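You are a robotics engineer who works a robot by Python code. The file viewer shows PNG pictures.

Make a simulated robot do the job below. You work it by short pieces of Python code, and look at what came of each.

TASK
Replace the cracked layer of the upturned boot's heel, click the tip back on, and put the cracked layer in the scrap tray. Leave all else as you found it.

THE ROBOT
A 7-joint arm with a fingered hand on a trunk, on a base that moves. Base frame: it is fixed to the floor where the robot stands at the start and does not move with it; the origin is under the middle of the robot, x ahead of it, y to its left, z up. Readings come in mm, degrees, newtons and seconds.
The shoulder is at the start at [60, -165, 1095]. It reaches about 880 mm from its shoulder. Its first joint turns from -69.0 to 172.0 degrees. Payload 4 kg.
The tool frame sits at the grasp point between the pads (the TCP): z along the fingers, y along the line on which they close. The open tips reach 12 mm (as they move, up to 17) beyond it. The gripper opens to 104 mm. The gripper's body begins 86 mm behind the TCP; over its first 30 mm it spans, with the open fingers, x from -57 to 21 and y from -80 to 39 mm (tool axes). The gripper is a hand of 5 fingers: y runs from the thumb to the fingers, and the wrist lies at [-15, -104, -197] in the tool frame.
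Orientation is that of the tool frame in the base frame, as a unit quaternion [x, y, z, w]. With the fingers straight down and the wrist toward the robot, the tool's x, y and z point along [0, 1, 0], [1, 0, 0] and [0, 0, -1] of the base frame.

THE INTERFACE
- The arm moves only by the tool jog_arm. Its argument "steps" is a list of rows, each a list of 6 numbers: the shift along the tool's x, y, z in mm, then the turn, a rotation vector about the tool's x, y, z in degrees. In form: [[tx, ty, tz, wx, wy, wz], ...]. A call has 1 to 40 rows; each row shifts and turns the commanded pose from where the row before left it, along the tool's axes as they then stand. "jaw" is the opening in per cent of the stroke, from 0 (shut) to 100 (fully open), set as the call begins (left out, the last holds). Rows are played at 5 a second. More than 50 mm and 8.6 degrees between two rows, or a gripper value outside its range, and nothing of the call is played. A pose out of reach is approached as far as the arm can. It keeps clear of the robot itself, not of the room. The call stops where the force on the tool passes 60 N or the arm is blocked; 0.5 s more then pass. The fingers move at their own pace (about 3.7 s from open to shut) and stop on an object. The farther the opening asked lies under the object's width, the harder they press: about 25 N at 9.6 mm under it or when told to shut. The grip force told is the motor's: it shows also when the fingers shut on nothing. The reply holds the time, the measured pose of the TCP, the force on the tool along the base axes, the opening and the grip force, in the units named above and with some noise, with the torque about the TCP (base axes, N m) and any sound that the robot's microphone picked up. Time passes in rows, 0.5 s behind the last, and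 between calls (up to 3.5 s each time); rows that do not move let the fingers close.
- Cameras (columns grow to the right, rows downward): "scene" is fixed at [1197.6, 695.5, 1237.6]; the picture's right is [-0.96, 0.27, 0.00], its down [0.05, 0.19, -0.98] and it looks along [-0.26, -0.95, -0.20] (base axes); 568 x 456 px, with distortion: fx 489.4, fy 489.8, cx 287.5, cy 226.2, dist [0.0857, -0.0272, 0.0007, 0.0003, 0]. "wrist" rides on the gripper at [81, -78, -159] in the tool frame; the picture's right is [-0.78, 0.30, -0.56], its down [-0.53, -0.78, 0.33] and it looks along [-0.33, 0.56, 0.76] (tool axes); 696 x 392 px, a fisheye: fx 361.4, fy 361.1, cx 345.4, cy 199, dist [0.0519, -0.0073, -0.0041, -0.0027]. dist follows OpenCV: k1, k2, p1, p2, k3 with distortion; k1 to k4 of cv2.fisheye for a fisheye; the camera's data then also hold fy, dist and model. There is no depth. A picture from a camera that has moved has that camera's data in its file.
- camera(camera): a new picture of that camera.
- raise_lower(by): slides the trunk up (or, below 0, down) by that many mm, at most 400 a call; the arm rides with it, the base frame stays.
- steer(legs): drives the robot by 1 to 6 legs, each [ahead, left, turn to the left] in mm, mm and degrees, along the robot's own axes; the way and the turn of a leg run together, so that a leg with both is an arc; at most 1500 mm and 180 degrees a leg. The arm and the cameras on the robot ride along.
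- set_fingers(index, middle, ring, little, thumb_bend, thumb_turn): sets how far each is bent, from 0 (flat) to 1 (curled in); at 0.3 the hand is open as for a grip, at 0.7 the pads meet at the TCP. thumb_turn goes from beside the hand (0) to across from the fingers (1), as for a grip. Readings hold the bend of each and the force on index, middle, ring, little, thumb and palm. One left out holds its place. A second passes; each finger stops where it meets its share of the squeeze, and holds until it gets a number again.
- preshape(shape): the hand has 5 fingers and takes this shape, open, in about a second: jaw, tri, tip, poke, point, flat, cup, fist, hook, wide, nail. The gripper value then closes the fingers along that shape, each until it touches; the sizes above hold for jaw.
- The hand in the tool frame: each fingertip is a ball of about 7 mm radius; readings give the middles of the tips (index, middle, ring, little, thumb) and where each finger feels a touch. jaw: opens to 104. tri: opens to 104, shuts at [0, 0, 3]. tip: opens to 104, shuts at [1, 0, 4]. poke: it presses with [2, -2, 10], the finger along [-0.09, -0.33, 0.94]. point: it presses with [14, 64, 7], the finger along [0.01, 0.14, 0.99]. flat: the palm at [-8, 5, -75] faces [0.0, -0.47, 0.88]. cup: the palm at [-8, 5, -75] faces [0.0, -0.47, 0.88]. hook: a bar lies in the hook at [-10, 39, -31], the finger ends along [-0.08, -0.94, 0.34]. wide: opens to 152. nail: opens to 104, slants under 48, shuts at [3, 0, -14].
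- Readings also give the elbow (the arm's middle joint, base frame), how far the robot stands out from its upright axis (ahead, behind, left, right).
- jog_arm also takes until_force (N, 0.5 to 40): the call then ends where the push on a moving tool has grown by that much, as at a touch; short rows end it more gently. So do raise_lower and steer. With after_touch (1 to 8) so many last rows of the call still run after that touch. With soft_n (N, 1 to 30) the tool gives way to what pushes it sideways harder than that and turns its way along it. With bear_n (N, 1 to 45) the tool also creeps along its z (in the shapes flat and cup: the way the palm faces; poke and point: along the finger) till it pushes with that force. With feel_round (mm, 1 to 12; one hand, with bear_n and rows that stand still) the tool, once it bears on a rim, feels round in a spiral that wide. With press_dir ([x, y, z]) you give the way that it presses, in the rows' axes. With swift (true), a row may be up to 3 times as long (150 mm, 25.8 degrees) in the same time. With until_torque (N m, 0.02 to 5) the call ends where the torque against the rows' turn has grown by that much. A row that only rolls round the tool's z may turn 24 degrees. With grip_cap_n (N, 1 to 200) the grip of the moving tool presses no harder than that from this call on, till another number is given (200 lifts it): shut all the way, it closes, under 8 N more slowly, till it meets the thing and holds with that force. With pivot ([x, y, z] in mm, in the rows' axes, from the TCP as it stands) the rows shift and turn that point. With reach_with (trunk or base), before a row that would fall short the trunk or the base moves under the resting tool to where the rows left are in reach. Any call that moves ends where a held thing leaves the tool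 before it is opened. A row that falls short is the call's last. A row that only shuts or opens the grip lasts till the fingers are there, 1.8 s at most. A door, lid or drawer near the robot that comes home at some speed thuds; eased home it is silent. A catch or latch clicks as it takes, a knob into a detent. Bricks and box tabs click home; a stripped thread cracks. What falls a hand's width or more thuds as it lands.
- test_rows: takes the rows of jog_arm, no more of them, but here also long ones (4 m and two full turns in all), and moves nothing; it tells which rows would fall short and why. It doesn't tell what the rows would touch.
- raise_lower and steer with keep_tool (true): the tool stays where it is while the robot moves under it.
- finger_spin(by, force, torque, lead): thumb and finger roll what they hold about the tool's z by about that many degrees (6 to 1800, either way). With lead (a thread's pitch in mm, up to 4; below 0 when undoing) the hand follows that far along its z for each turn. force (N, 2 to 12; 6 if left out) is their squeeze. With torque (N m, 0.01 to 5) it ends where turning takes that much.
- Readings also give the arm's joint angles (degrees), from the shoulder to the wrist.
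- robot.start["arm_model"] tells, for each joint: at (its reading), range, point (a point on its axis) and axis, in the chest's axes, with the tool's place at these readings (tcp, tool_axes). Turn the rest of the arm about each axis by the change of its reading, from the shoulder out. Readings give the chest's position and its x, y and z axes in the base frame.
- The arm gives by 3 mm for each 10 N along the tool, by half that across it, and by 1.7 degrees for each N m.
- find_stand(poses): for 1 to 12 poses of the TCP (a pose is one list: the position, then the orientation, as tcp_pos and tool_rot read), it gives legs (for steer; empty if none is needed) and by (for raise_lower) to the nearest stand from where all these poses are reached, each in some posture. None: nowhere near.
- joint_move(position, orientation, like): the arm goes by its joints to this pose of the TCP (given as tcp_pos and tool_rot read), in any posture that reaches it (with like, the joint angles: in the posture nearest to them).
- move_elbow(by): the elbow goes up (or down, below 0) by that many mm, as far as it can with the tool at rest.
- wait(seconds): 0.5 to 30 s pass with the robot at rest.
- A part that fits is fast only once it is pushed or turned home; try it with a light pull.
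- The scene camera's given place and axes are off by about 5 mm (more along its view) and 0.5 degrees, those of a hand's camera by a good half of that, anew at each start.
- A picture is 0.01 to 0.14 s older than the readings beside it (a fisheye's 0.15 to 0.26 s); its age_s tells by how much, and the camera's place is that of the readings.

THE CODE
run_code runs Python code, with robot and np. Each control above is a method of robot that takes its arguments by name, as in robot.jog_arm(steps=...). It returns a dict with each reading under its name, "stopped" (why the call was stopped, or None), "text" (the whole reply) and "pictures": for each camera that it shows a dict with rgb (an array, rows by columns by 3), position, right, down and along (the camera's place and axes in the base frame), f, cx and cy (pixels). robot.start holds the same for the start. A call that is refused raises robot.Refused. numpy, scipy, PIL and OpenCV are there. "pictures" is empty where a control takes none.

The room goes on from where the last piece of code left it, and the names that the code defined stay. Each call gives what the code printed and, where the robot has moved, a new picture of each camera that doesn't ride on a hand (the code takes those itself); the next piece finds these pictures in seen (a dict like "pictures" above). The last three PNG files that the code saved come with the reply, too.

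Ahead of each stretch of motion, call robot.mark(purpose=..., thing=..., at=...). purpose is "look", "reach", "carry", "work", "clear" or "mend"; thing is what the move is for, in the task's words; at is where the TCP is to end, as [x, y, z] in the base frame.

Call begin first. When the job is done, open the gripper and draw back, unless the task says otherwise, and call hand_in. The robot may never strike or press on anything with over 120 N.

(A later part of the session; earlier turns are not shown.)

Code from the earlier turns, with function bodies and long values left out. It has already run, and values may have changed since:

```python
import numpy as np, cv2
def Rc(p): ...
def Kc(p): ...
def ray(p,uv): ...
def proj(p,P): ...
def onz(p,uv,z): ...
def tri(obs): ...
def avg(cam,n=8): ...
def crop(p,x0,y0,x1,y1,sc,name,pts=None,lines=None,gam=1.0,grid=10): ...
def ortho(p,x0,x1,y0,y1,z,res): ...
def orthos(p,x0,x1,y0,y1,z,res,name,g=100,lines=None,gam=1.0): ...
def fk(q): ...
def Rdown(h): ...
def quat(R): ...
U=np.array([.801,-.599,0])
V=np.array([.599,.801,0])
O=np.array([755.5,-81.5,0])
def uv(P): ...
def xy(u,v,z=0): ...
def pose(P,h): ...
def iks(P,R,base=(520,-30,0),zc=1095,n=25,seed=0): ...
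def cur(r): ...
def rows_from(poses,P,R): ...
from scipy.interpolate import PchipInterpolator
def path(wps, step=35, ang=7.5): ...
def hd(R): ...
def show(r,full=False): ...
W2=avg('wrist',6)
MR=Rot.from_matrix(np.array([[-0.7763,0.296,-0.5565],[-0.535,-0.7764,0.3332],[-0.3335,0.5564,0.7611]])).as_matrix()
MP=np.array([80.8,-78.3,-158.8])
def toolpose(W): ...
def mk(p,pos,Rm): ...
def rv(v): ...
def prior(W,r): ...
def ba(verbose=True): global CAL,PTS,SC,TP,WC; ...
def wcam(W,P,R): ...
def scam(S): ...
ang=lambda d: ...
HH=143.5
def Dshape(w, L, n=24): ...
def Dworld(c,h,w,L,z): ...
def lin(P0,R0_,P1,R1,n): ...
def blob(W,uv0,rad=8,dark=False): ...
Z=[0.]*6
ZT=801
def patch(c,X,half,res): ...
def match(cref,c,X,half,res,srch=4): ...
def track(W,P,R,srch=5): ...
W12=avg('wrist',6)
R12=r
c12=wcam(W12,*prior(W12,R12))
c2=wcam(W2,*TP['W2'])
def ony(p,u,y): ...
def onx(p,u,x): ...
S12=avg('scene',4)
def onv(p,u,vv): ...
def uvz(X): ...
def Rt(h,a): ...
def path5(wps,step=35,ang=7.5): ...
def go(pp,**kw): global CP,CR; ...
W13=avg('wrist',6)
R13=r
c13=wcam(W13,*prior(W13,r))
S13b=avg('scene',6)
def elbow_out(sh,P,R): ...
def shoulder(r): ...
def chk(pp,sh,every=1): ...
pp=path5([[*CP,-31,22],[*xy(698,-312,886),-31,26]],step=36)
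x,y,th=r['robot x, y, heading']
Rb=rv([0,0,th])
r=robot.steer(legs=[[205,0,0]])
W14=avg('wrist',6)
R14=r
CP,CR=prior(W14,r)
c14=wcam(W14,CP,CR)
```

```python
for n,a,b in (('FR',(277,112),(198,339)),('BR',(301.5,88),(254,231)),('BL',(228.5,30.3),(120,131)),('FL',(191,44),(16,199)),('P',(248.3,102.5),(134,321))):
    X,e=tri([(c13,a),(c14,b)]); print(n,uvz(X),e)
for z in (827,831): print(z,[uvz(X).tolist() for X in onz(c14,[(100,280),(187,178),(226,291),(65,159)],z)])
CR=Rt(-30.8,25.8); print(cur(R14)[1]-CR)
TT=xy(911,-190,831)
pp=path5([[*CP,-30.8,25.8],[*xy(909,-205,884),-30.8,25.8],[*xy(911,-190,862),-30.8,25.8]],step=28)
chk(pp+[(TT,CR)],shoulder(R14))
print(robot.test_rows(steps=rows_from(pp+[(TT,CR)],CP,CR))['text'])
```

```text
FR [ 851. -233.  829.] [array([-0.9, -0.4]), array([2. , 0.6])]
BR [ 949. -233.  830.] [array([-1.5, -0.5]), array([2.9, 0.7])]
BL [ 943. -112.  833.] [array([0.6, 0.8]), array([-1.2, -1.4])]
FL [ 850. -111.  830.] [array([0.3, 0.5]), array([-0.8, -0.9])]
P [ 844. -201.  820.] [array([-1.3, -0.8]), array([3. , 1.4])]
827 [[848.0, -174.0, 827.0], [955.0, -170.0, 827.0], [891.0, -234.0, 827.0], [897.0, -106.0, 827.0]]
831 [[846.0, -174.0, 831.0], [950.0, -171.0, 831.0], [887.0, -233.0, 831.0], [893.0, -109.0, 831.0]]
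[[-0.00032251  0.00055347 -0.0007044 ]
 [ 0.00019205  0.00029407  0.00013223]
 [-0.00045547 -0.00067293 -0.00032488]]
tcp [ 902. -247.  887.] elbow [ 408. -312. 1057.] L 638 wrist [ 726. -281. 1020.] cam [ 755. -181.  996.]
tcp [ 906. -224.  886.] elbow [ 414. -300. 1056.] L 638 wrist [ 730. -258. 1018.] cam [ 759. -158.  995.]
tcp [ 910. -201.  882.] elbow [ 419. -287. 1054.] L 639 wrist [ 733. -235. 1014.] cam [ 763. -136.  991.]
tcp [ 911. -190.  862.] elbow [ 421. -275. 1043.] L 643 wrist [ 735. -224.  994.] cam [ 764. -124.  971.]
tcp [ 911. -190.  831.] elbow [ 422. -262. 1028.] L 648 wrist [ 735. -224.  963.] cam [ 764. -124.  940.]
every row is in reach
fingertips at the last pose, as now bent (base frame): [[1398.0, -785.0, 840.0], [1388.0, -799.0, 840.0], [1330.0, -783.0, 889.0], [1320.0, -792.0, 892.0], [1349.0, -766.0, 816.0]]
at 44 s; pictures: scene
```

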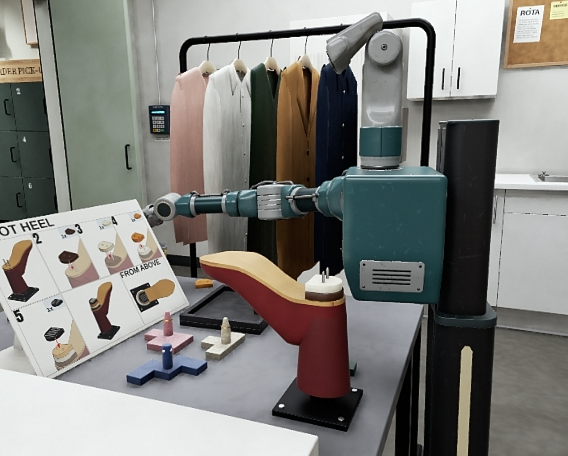

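```python
TT=xy(908,-189,830)
robot.mark(purpose='carry',thing='cracked layer',at=TT.tolist())
pp=path5([[*CP,-30.8,25.8],[*xy(906,-205,880),-30.8,25.8],[*xy(908,-189,856),-30.8,25.8]],step=26)
r=go(pp); assert not r['stopped']
r=go(lin(CP,CR,TT,CR,6),until_force=2.5)
W15=avg('wrist',6); R15=r; print(uvz(r['tcp_pos']))
crop(W15,0,0,696,392,2,'w.png',grid=50)
```

```text
t 46.3 P [1368.  -774.9  857.5] h -30.8 z [ 0.374 -0.225 -0.9  ] F [-0.2, -0.1, -0.8] T [-0.01, 0.01, 0.01] w 41.0 g 14.2 ff [6.7, 5.8, 0.1, 0.1, 12.5, 0.0] q [76.3, 36.5, -78.6, 40.8, 56.6, -22.8, 26.5] stop None
   >> touch: [[7.2, 22.8, 4.5], [-7.6, 21.8, 2.8], -, -, [0.8, -24.0, 2.7]]
   >> joints allow a turn about the tool's z of: [0.0, 0.0]
   elbow uv [ 414. -288. 1033.]
t 47.9 P [1368.  -776.5  831.4] h -30.8 z [ 0.372 -0.226 -0.9  ] F [-0.6, -0.1, -1.0] T [-0.01, 0.02, -0.02] w 40.7 g 13.6 ff [6.7, 6.7, 0.1, 0.0, 13.1, 0.0] q [74.0, 34.6, -78.2, 37.2, 57.3, -19.7, 24.9] stop None
   >> touch: [[7.4, 22.5, 3.9], [-5.9, 21.3, 2.3], -, -, [0.0, -23.8, 3.2]]
   >> joints allow a turn about the tool's z of: [0.0, 0.0]
   elbow uv [ 415. -277. 1019.]
[ 907. -190.  831.]
at 48 s; pictures: scene, w.png
```

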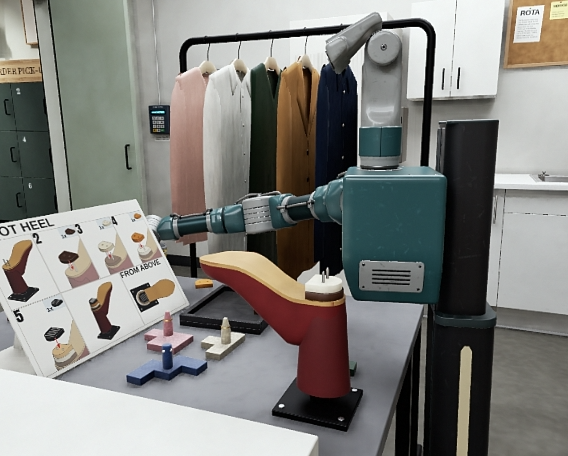

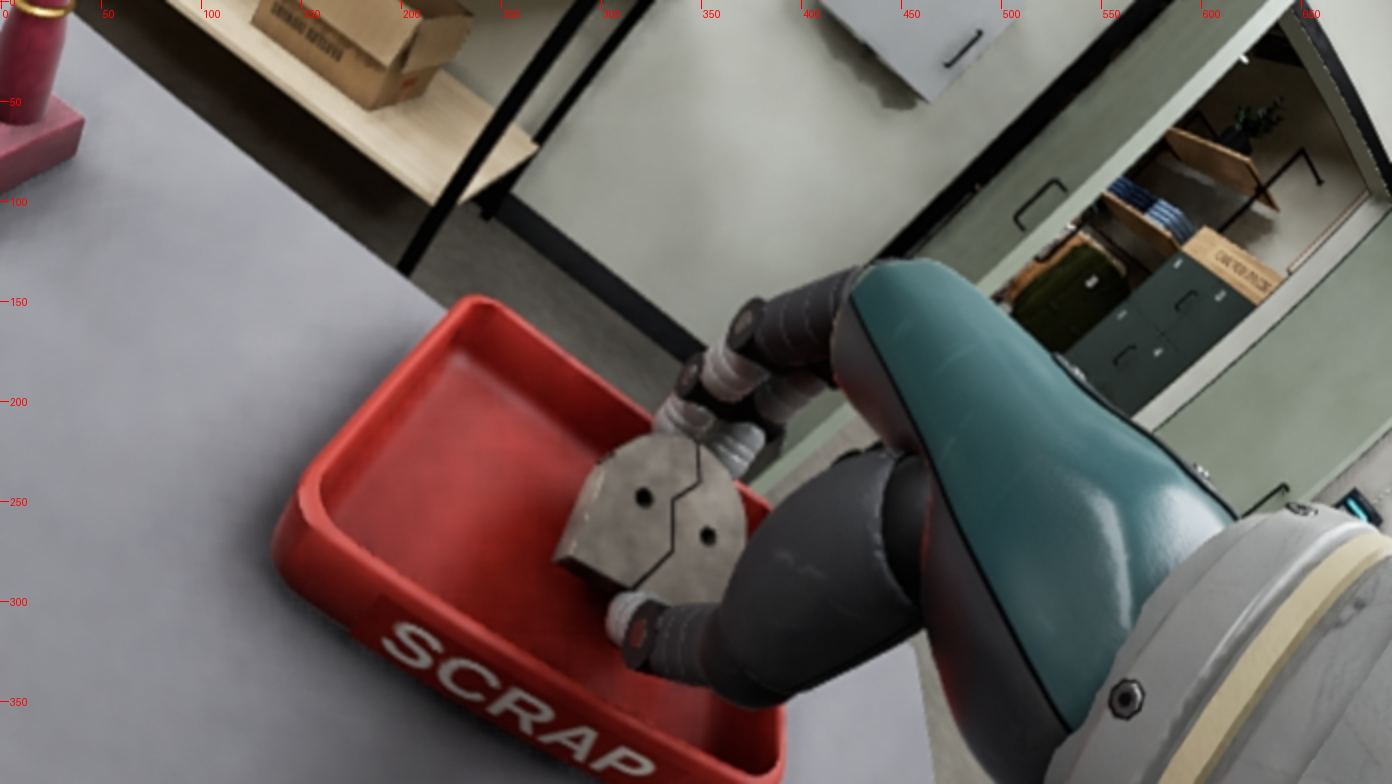

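```python
robot.mark(purpose='clear',thing='cracked layer',at=xy(900,-262,890).tolist())
pp=[(CP,CR)]*4+path5([[*CP,-30.8,25.8],[*xy(908,-190,860),-30.8,25.8],[*xy(905,-212,884),-30.8,25.8],[*xy(900,-262,890),-30.8,25.8]],step=25)
r=go(pp,jaw=54)
W16=avg('wrist',6); R16=r; print(uvz(r['tcp_pos']))
crop(W16,0,0,696,392,2,'w.png',grid=50)
```

```text
t 51.1 P [1317.3 -831.7  890. ] h -30.7 z [ 0.374 -0.224 -0.9  ] F [-0.6, -0.7, -0.2] T [-0.03, 0.0, 0.0] w 56.7 g 0.0 ff [0.1, 0.0, 0.0, 0.0, 0.1, 0.0] q [78.5, 43.6, -77.5, 41.5, 73.1, -24.1, 8.7] stop None
   >> joints allow a turn about the tool's z of: [0.0, 0.0]
   elbow uv [ 401. -325. 1046.]
[ 899. -264.  890.]
at 51 s; pictures: scene, w.png
```

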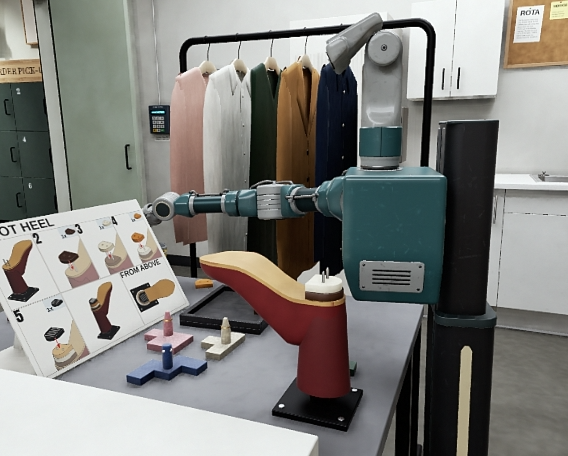

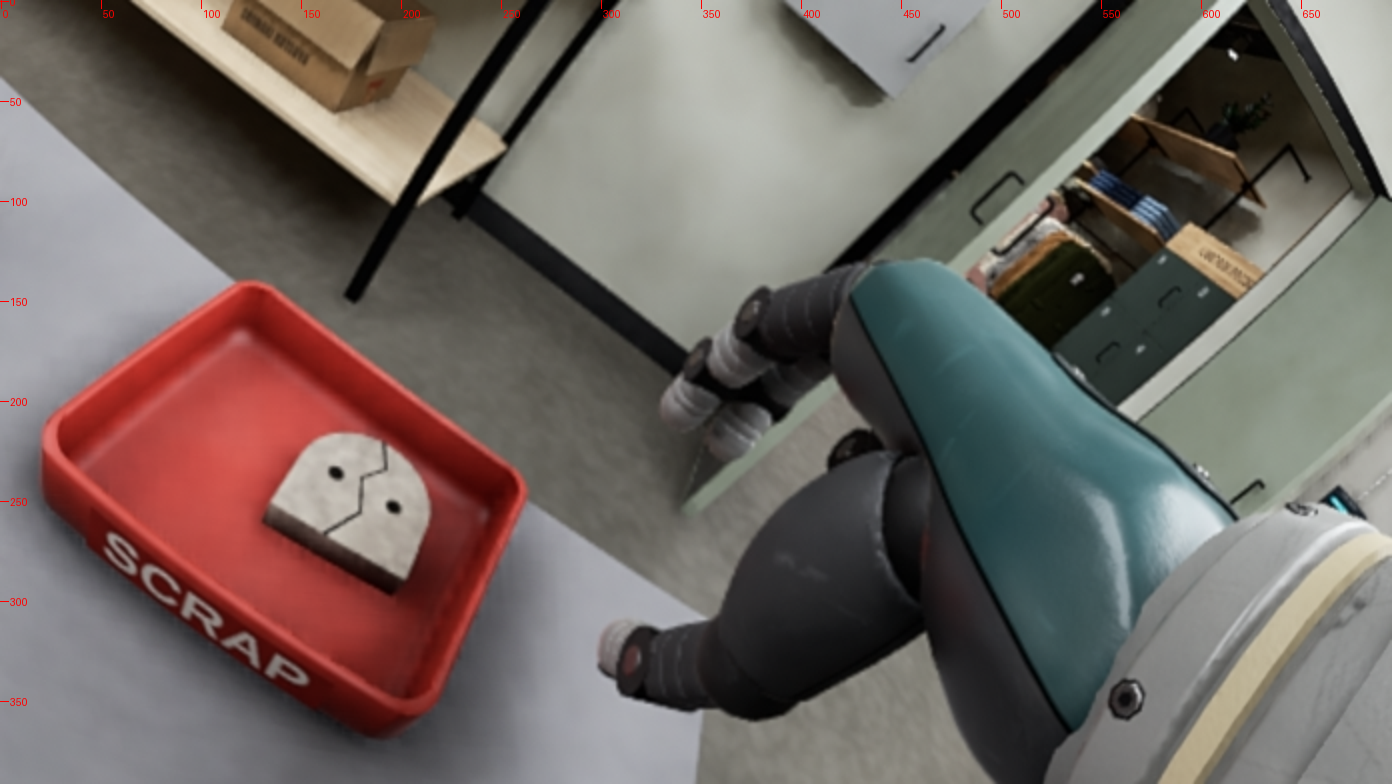

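```python
crop(W13,0,0,160,210,5,'a.png',gam=3)
P,R=prior(W12,R12)
cc=P+R@MP
box=np.array([cc+R@(MR.T@np.array([a,b,c])) for a in(-12,12) for b in (-12,12) for c in (-24,0)])
crop(S12,245,185,295,235,20,'b.png',gam=.7,pts=proj(SC,np.vstack([cc,box])))
n12=np.cross(ray(c12,(410,139)),ray(c12,(626,9))); nS=np.cross(ray(SC,(135.8,198.7)),ray(SC,(188.8,304.3)))
def hit(c,u,n,o): d=ray(c,u); return c['position']+d*((o-c['position'])@n)/(d@n)
for u in [(0,140),(37,77),(75,17)]: print(uvz(hit(c13,u,n12,c12['position'])),uvz(hit(c13,u,nS,SC['position'])))
for u in [(410,139),(499,83),(560,46),(626,9)]: print(uvz(hit(c12,u,nS,SC['position'])))
orthos(c13,1030,1115,-725,-635,ZT+12,0.1,'c.png',g=10,lines=[Dworld([1071.8,-680.3],-92,47.5,48,813)])
```

```text
[ 590. -132.  856.] [ 588. -134.  858.]
[ 610. -134.  888.] [ 607. -136.  891.]
[ 625. -135.  920.] [ 623. -136.  920.]
[ 590. -133.  864.]
[ 633. -135.  941.]
[ 664. -137.  996.]
[ 704. -141. 1062.]
at 51 s; pictures: a.png, b.png, c.png
```

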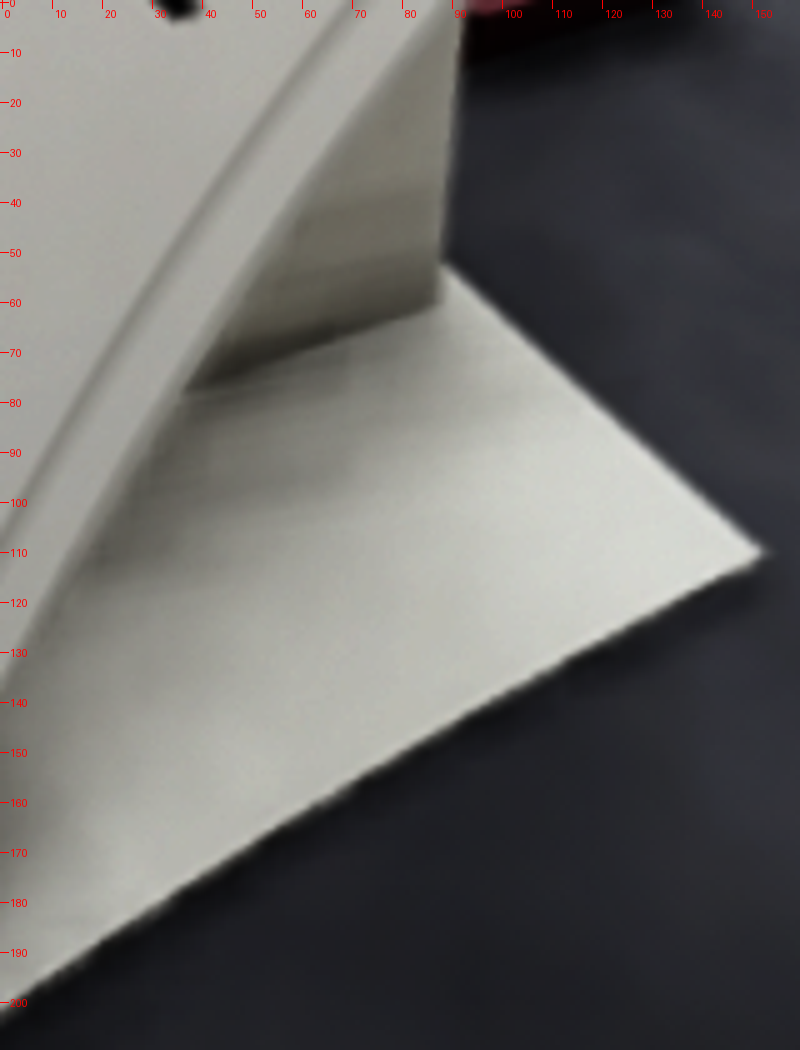

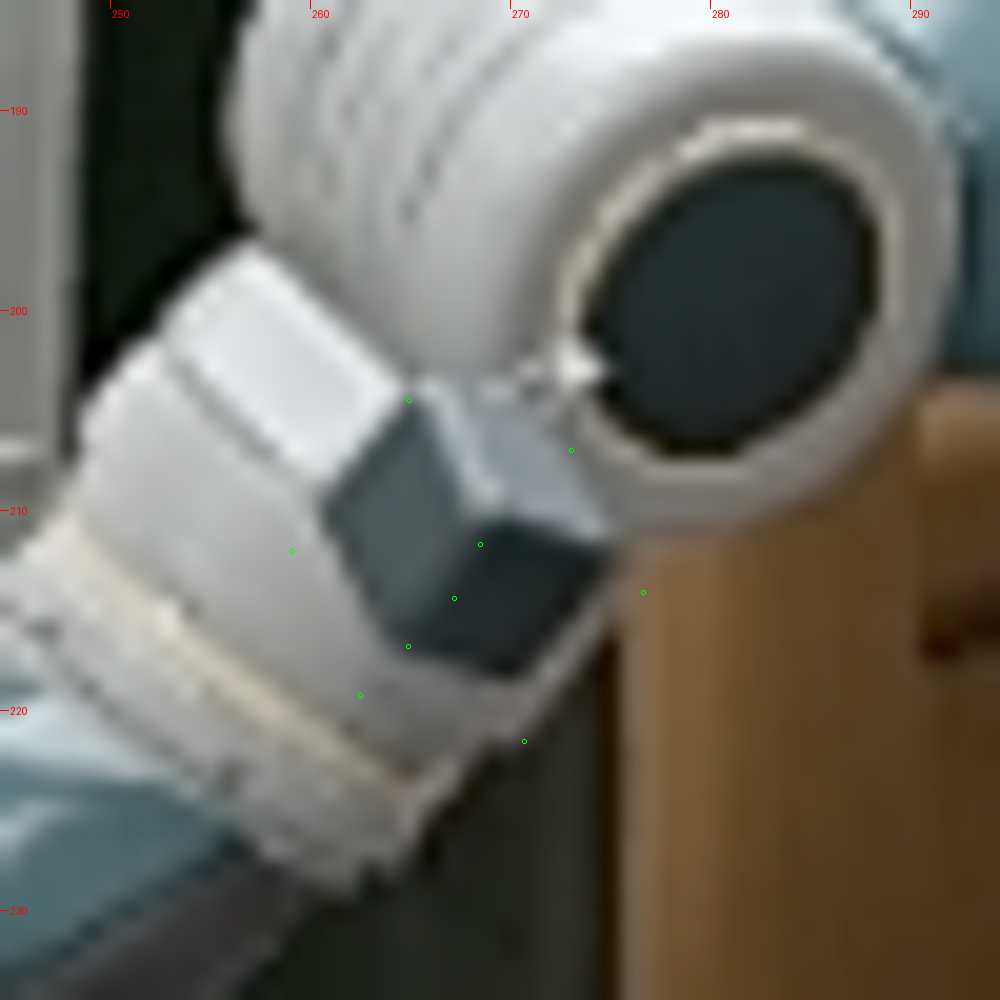

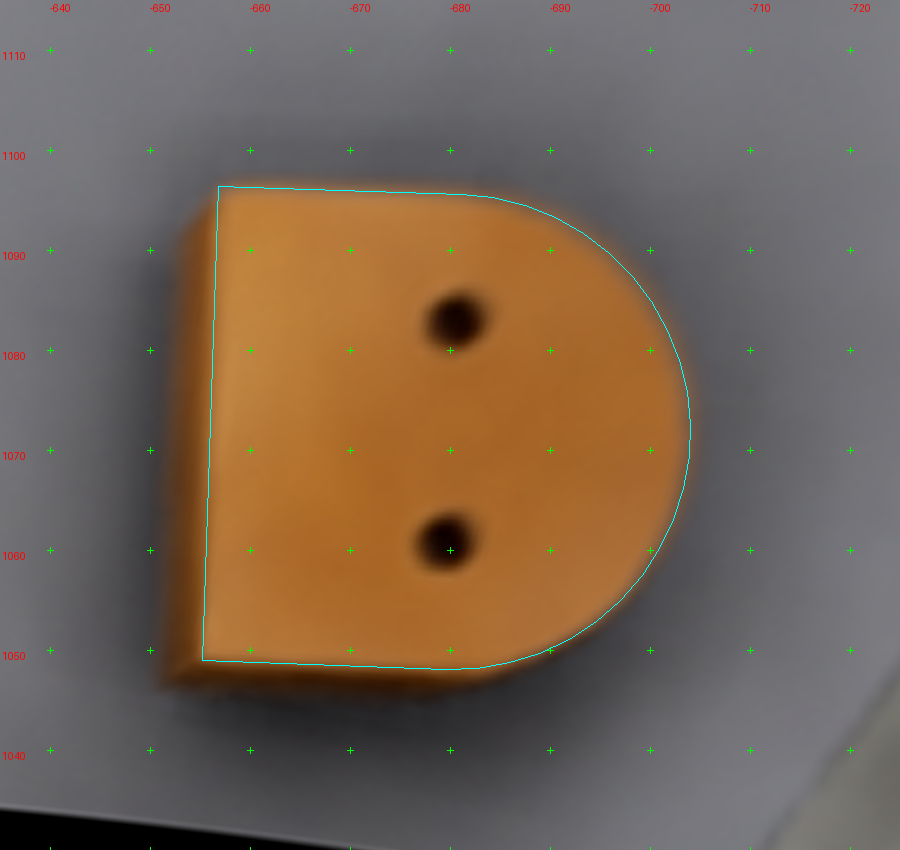

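```python
WR=np.array([-15,-104,-197.])
def wpath(wps,step=35,ang=7.5,sub=6):
    # waypoints given by TCP; the wrist runs smoothly between them
    w=np.array(wps,float); w2=w.copy()
    for i in range(len(w)): w2[i,:3]=w[i,:3]+Rt(w[i,3],w[i,4])@WR
    ln=lambda s: np.maximum(np.linalg.norm(np.diff(s[:,:3],axis=0),axis=1)/step,np.linalg.norm(np.diff(s[:,3:],axis=0),axis=1)/ang)
    t=np.r_[0,np.cumsum(ln(w2))]; s=PchipInterpolator(t,w2)(np.linspace(0,t[-1],400))
    for q in s: q[:3]-=Rt(q[3],q[4])@WR
    c=np.r_[0,np.cumsum(ln(s))]; n=max(1,int(np.ceil(c[-1]-1e-6))); o=np.array([np.interp(np.linspace(0,c[-1],n+1)[1:],c,s[:,k]) for k in range(5)]).T
    return [(q[:3],Rt(q[3],q[4])) for q in o]
robot.mark(purpose='reach',thing='new heel layer',at=[1072,-679,812])
r=robot.steer(legs=[[-198,8,0]]); show(r); assert not r['stopped']
print(r['robot x, y, heading'],uv(r['robot x, y, heading']),uvz(shoulder(r)))
W17=avg('wrist',3); R17=r; CP,CR=prior(W17,r)
pp=wpath([[*CP,hd(CR),25.8],[1070,-680,845,-92,0]],ang=8); chk(pp,shoulder(r))
assert min(uv(elbow_out(shoulder(r),*p)[0])[1] for p in pp)>-375
r=go(pp+[pp[-1]],jaw=62)
W18=avg('wrist',6); R18=r
P,R=prior(W18,r); print(P,hd(R),R[:,2]); c18=wcam(W18,P,R)
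crop(W18,0,0,696,392,2,'w.png',grid=50)
orthos(c18,1030,1115,-725,-635,ZT+12,0.1,'c.png',g=10,lines=[Dworld([1071.8,-680.3],-92,47.5,48,813)])
```

```text
t 53.1 P [1142.8 -739.   892.8] h -30.7 z [ 0.376 -0.223 -0.899] F [0.1, 0.2, -0.1] T [0.04, 0.01, -0.02] w 56.7 g 0.0 ff [0.1, 0.0, 0.1, 0.0, 0.0, 0.0] q [78.6, 43.6, -77.5, 41.5, 73.0, -24.1, 8.8] stop None
[577.4, -12.2, -24.4] [-184.  -51.] [ -91. -200. 1095.]
tcp [ 700. -302.  885.] elbow [ 211. -354. 1060.] L 633 wrist [ 528. -315. 1026.] cam [ 567. -220. 1001.]
tcp [ 695. -309.  879.] elbow [ 213. -350. 1061.] L 632 wrist [ 529. -303. 1028.] cam [ 579. -213. 1001.]
tcp [ 687. -315.  873.] elbow [ 216. -345. 1062.] L 631 wrist [ 530. -290. 1030.] cam [ 589. -206. 1001.]
tcp [ 677. -317.  867.] elbow [ 218. -339. 1063.] L 630 wrist [ 532. -277. 1032.] cam [ 598. -200. 1002.]
tcp [ 665. -318.  862.] elbow [ 221. -334. 1064.] L 630 wrist [ 533. -265. 1034.] cam [ 607. -196. 1002.]
tcp [ 652. -315.  857.] elbow [ 224. -327. 1065.] L 630 wrist [ 535. -252. 1036.] cam [ 615. -191. 1002.]
tcp [ 638. -310.  852.] elbow [ 227. -320. 1066.] L 630 wrist [ 536. -239. 1038.] cam [ 622. -187. 1003.]
tcp [ 624. -302.  848.] elbow [ 229. -313. 1067.] L 631 wrist [ 537. -227. 1040.] cam [ 627. -184. 1003.]
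tcp [ 610. -291.  845.] elbow [ 232. -305. 1068.] L 632 wrist [ 539. -214. 1042.] cam [ 632. -181. 1004.]
t 56.2 P [1071.5 -679.9  842.8] h -91.9 z [-0.006 -0.002 -1.   ] F [-0.1, 0.1, 0.0] T [0.01, 0.03, -0.01] w 62.6 g 0.0 ff [0.0, 0.0, 0.0, 0.0, 0.0, 0.0] q [82.9, 33.6, -83.3, 42.0, 47.2, -79.5, 80.1] stop None
   >> joints allow a turn about the tool's z of: [10.0, -90.0]
   elbow uv [ 228. -308. 1058.]
[1071.52082778 -680.24424106  843.31658565] -91.96040055260828 [-0.00588588 -0.00195092 -0.99998077]
at 56 s; pictures: scene, w.png, c.png
```

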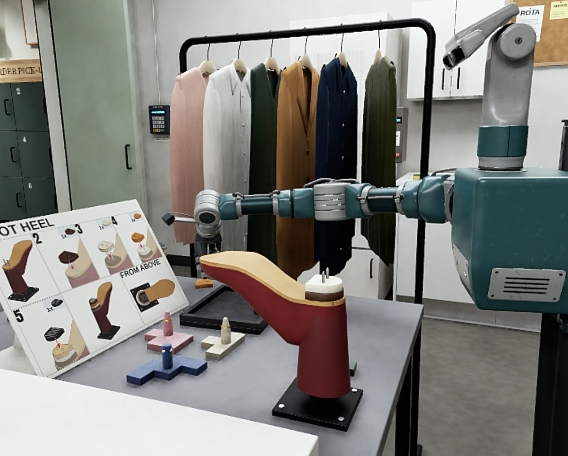

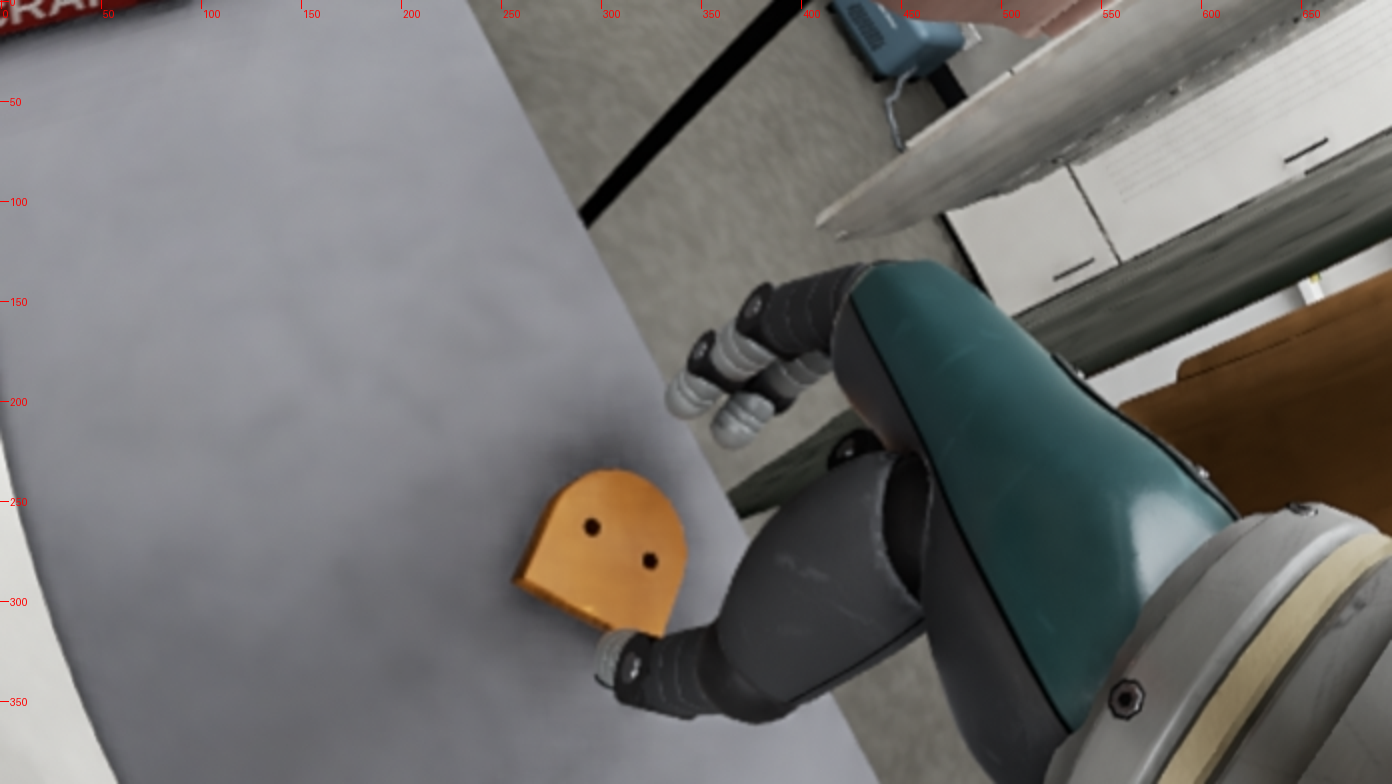

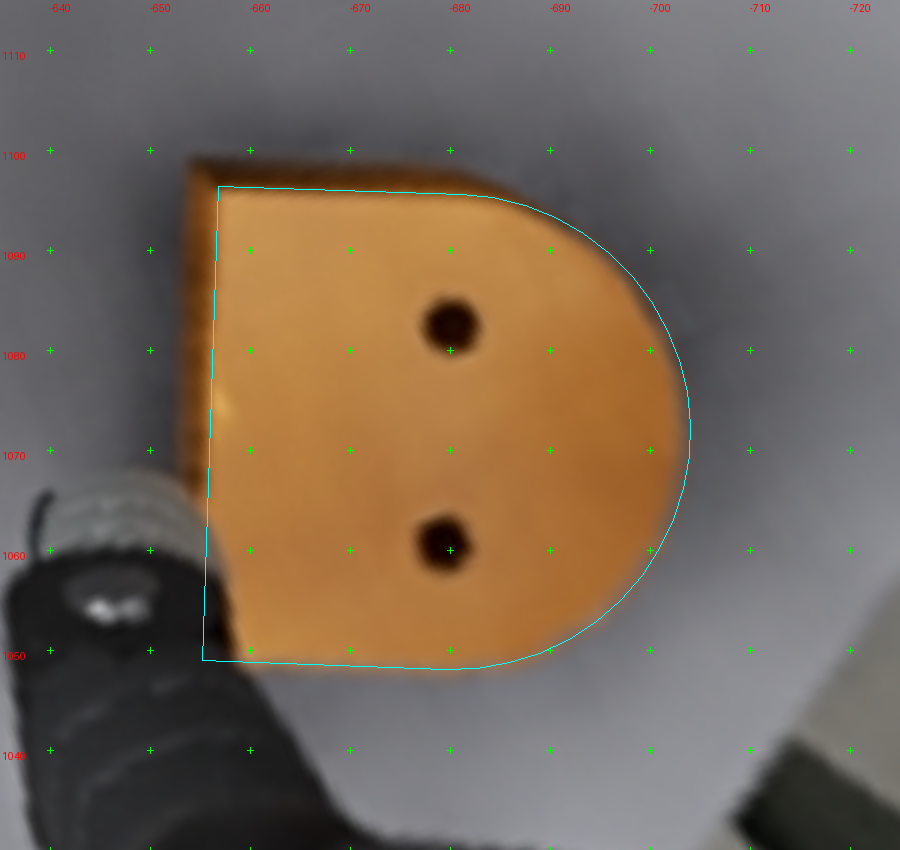

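```python
CP,CR=P,R
G=np.array([1071.4,-679.0,812.6]); RG_=Rdown(-92)
robot.mark(purpose='reach',thing='new heel layer',at=G.tolist())
r=go([(G+[0,0,d],RG_) for d in (20,10,5,2,0)],jaw=56,until_force=2.5)
W19=avg('wrist',4)
assert abs(r['tcp_pos'][2]-812.6)<3
r=robot.jog_arm(steps=[Z]*2,jaw=0,grip_cap_n=16); show(r); print(r['fingertips'])
W20=avg('wrist',8); R20=r
crop(W19,240,170,400,350,4,'a.png',gam=0.8)
crop(W20,240,170,400,350,6,'b.png',gam=0.8,pts=[(321.8,247.7),(353.7,266.8)])
```

```text
t 58.1 P [1071.2 -678.9  812.3] h -91.9 z [ 0.002 -0.002 -1.   ] F [-0.2, 0.4, -0.2] T [0.0, -0.01, 0.0] w 57.4 g 0.0 ff [0.0, 0.1, 0.0, 0.1, 0.0, 0.0] q [80.0, 33.0, -82.9, 41.0, 46.3, -76.7, 81.7] stop None
   >> joints allow a turn about the tool's z of: [10.0, -90.0]
   elbow uv [ 228. -302. 1046.]
t 59.9 P [1071.  -679.1  812.5] h -92.1 z [ 0.002 -0.004 -1.   ] F [-0.2, 0.3, 0.0] T [-0.04, 0.0, 0.02] w 39.8 g 16.7 ff [8.2, 7.4, 0.1, 0.0, 16.0, 0.0] q [80.0, 33.0, -83.0, 41.0, 46.3, -76.7, 81.7] stop None
   >> mean force: [-0.14, 0.13, 0.13]
   >> touch: [[7.8, 22.1, 3.8], [-6.7, 23.2, 4.1], -, -, [0.5, -24.3, 2.5]]
   >> joints allow a turn about the tool's z of: [10.0, -90.0]
[[10.4, 27.2, 4.1], [-9.4, 28.8, 3.9], [-24.7, -6.6, -62.2], [-35.3, -7.2, -68.5], [-0.2, -29.0, 2.9]]
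at 60 s; pictures: scene, a.png, b.png
```

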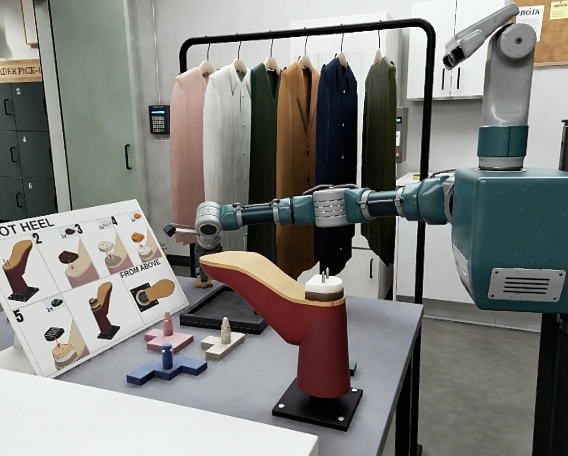

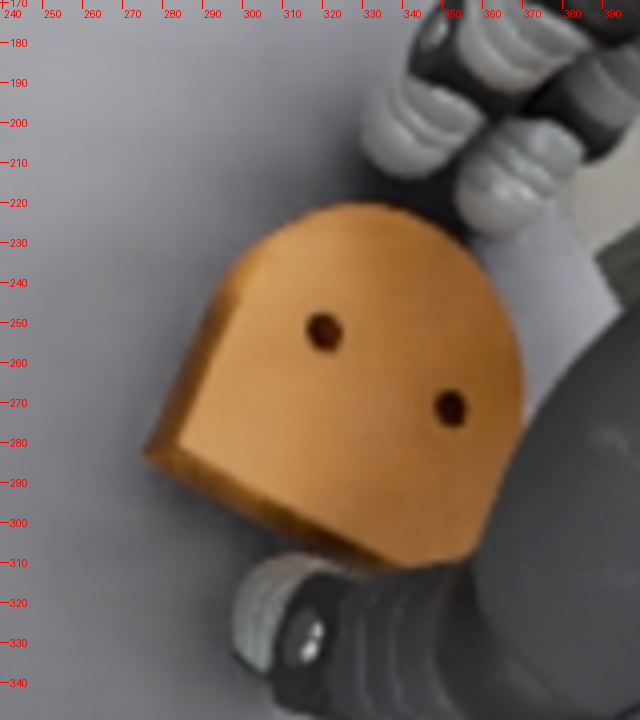

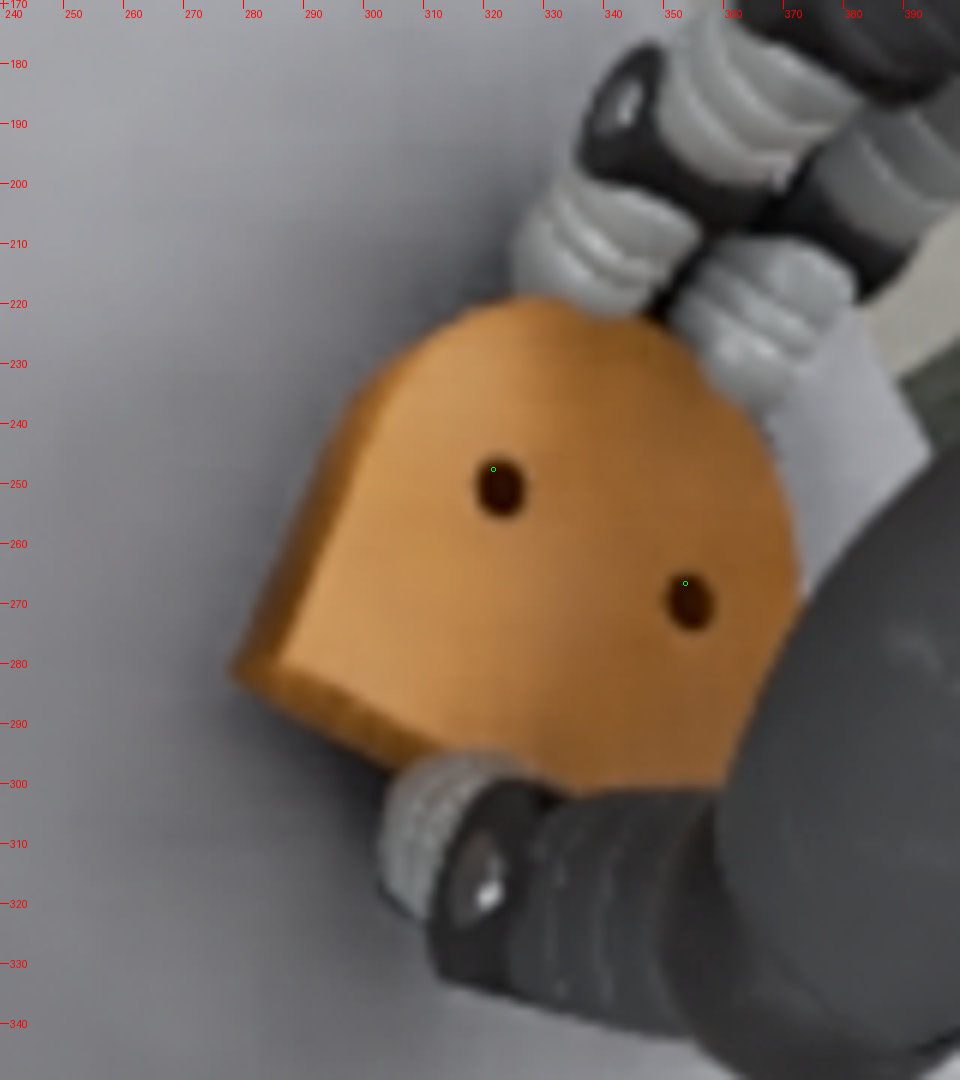

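```python
SPH=np.array([[0,0,0,34],[0,45,-20,22],[-5,45,-55,30],[-25,10,-50,35],[-10,0,-95,45],[-10,-50,-125,45],[-15,-104,-197,62],[86,-86,-170,18],[0,-40,-25,14]],float)
def card_d(X):
    u,v=(X-O)@U,(X-O)@V; z=X[2]; u0=558+(v+130)*0.09
    a=np.array([u0,801]); b=np.array([u0+147,1067]); p=np.array([u,z]); t=np.clip((p-a)@(b-a)/((b-a)@(b-a)),0,1)
    return np.hypot(np.linalg.norm(p-a-t*(b-a)),max(0,-138-v))
def boot_d(X):
    u,v=(X-O)@U,(X-O)@V
    return np.linalg.norm([max(0,70-u,u-310),max(0,140-v,v-225),max(0,X[2]-1048)])
def chk2(pp,sh):
    for P,R in pp:
        C=SPH[:,:3]@R.T+P; e,L=elbow_out(sh,P,R)
        print('tcp',uvz(P),'h %d'%hd(R),'elbow',uvz(e),'L %d'%L,'card %d'%min(card_d(c)-s for c,s in zip(C,SPH[:,3])),'boot %d'%min(boot_d(c)-s for c,s in zip(C,SPH[:,3])))
print('toe',[onv(SC,u,181) for u in [(199,258),(225,251),(252,251)]])
sh=shoulder(R20)
pp=[(CP+[0,0,8],RG_),(CP+[0,0,25],RG_)]+wpath([[*(CP+[0,0,25]),-92,0],[*xy(545,-165,960),-72,0],[*xy(440,40,1075),15,0],[*xy(180,62,1082),HH,0]],step=44,ang=8.3)
chk2(pp,sh); print(len(pp),robot.test_rows(steps=rows_from(pp,CP,CR))['text'])
```

```text
toe [array([ 328.,  181., 1024.]), array([ 278.,  181., 1041.]), array([ 228.,  181., 1045.])]
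tcp [ 611. -289.  821.] h -92 elbow [ 232. -299. 1054.] L 635 card 21 boot 358
tcp [ 611. -289.  838.] h -92 elbow [ 232. -302. 1063.] L 633 card 26 boot 358
tcp [ 594. -262.  866.] h -88 elbow [ 226. -322. 1078.] L 610 card 50 boot 328
tcp [ 578. -234.  895.] h -84 elbow [ 223. -333. 1092.] L 589 card 64 boot 300
tcp [ 562. -206.  923.] h -80 elbow [ 220. -337. 1107.] L 571 card 49 boot 275
tcp [ 549. -176.  950.] h -74 elbow [ 219. -337. 1121.] L 556 card 51 boot 256
tcp [ 541. -148.  974.] h -66 elbow [ 219. -335. 1134.] L 548 card 55 boot 246
tcp [ 536. -124.  993.] h -58 elbow [ 218. -333. 1144.] L 543 card 62 boot 242
tcp [ 531. -102. 1009.] h -50 elbow [ 218. -330. 1152.] L 541 card 74 boot 229
tcp [ 526.  -82. 1023.] h -42 elbow [ 218. -327. 1159.] L 539 card 87 boot 219
tcp [ 519.  -62. 1035.] h -34 elbow [ 217. -325. 1166.] L 539 card 100 boot 212
tcp [ 511.  -43. 1046.] h -26 elbow [ 217. -322. 1171.] L 538 card 115 boot 208
tcp [ 501.  -25. 1055.] h -18 elbow [ 217. -320. 1176.] L 538 card 132 boot 206
tcp [ 489.   -8. 1062.] h -10 elbow [ 217. -317. 1180.] L 537 card 150 boot 198
tcp [ 476.    8. 1068.] h -2 elbow [ 217. -315. 1183.] L 536 card 169 boot 178
tcp [ 460.   24. 1073.] h 5 elbow [ 217. -312. 1186.] L 535 card 190 boot 157
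tcp [ 442.   38. 1075.] h 14 elbow [ 217. -310. 1187.] L 532 card 212 boot 135
tcp [ 423.   52. 1076.] h 22 elbow [ 218. -307. 1187.] L 529 card 230 boot 111
tcp [ 403.   64. 1077.] h 30 elbow [ 219. -304. 1188.] L 526 card 249 boot 89
tcp [ 382.   74. 1077.] h 38 elbow [ 220. -301. 1188.] L 523 card 269 boot 67
tcp [ 361.   82. 1078.] h 46 elbow [ 221. -297. 1189.] L 521 card 289 boot 48
tcp [ 340.   89. 1079.] h 54 elbow [ 222. -293. 1189.] L 518 card 308 boot 32
tcp [ 319.   93. 1079.] h 62 elbow [ 223. -289. 1189.] L 515 card 327 boot 23
tcp [ 299.   95. 1080.] h 70 elbow [ 225. -284. 1190.] L 513 card 345 boot 20
tcp [ 280.   96. 1080.] h 78 elbow [ 226. -279. 1190.] L 511 card 362 boot 20
tcp [ 261.   95. 1081.] h 86 elbow [ 227. -274. 1190.] L 509 card 378 boot 21
tcp [ 244.   93. 1081.] h 94 elbow [ 228. -268. 1190.] L 507 card 385 boot 23
tcp [ 229.   89. 1081.] h 103 elbow [ 229. -262. 1191.] L 506 card 391 boot 26
tcp [ 215.   84. 1082.] h 111 elbow [ 230. -256. 1191.] L 504 card 398 boot 30
tcp [ 203.   79. 1082.] h 119 elbow [ 231. -249. 1191.] L 503 card 405 boot 35
tcp [ 194.   73. 1082.] h 127 elbow [ 232. -242. 1191.] L 503 card 411 boot 40
tcp [ 186.   68. 1082.] h 135 elbow [ 233. -235. 1191.] L 502 card 418 boot 45
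tcp [ 180.   62. 1082.] h 143 elbow [ 234. -227. 1191.] L 502 card 425 boot 51
33 every row is in reach
fingertips at the last pose, as now bent (base frame): [[907.0, -131.0, 1077.0], [918.0, -116.0, 1077.0], [955.0, -123.0, 1143.0], [962.0, -115.0, 1149.0], [958.0, -157.0, 1078.0]]
at 60 s; pictures: scene
```

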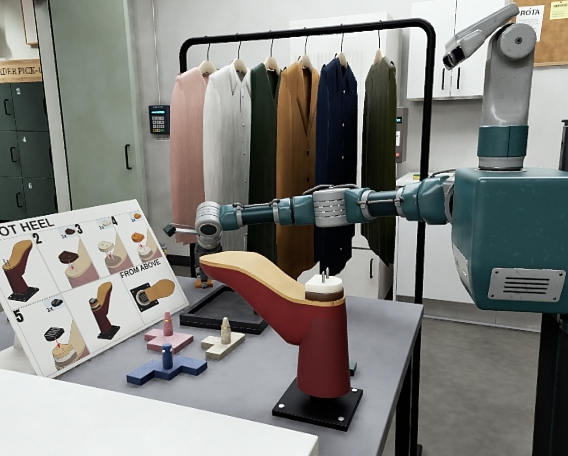

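```python
robot.mark(purpose='carry',thing='new heel layer',at=[948.7,0.6,1021])
pp=[(CP+[0,0,8],RG_),(CP+[0,0,25],RG_)]+wpath([[*(CP+[0,0,25]),-92,0],[*xy(545,-165,960),-72,0],[*xy(440,30,1082),15,0],[*xy(180.6,62.5,1086),HH,0]],step=44,ang=8.3)
r=go(pp); assert not r['stopped'] and r['gripper_force']>8
d=rv([0,0,-r['robot x, y, heading'][2]])@(np.array([948.7,0.6,0])-[CP[0],CP[1],0]); print(d)
r=robot.steer(legs=[[float(d[0]),float(d[1]),0]]); show(r)
print(r['robot x, y, heading'],uv(r['robot x, y, heading']),uvz(shoulder(r)))
W21=avg('wrist',8); S21=avg('scene',8); R21=r
crop(W21,0,0,696,392,2,'w.png',grid=50)
crop(S21,280,205,370,310,10,'b.png',gam=0.7)
```

```text
t 67.0 P [ 934.  -139.4 1084.9] h 143.5 z [ 0.001 -0.002 -1.   ] F [0.9, 0.2, -1.1] T [0.01, 0.02, 0.0] w 39.8 g 15.5 ff [8.3, 7.9, 0.0, 0.1, 16.5, 0.0] q [98.2, 17.3, -68.0, 88.5, 137.7, -111.3, -77.3] stop None
   >> touch: [[7.9, 22.2, 5.0], [-7.1, 23.0, 3.0], -, -, [1.0, -23.6, 3.7]]
   >> joints allow a turn about the tool's z of: [290.0, -70.0]
   elbow uv [ 245. -211. 1147.]
[-47.81390359 132.27948387   0.        ]
t 68.8 P [9.449e+02 1.000e-01 1.086e+03] h 143.6 z [ 0.001 -0.002 -1.   ] F [0.2, 0.5, -0.8] T [0.04, 0.04, 0.03] w 38.9 g 15.6 ff [8.0, 7.4, 0.0, 0.0, 15.6, 0.0] q [98.2, 17.3, -68.0, 88.5, 137.7, -111.3, -77.3] stop None
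   >> touch: [[7.2, 22.3, 4.2], [-6.4, 23.3, 2.9], -, -, [0.5, -24.1, 2.8]]
[583.6, 127.2, -24.4] [-263.   64.] [-170.  -84. 1096.]
at 69 s; pictures: scene, w.png, b.png
```

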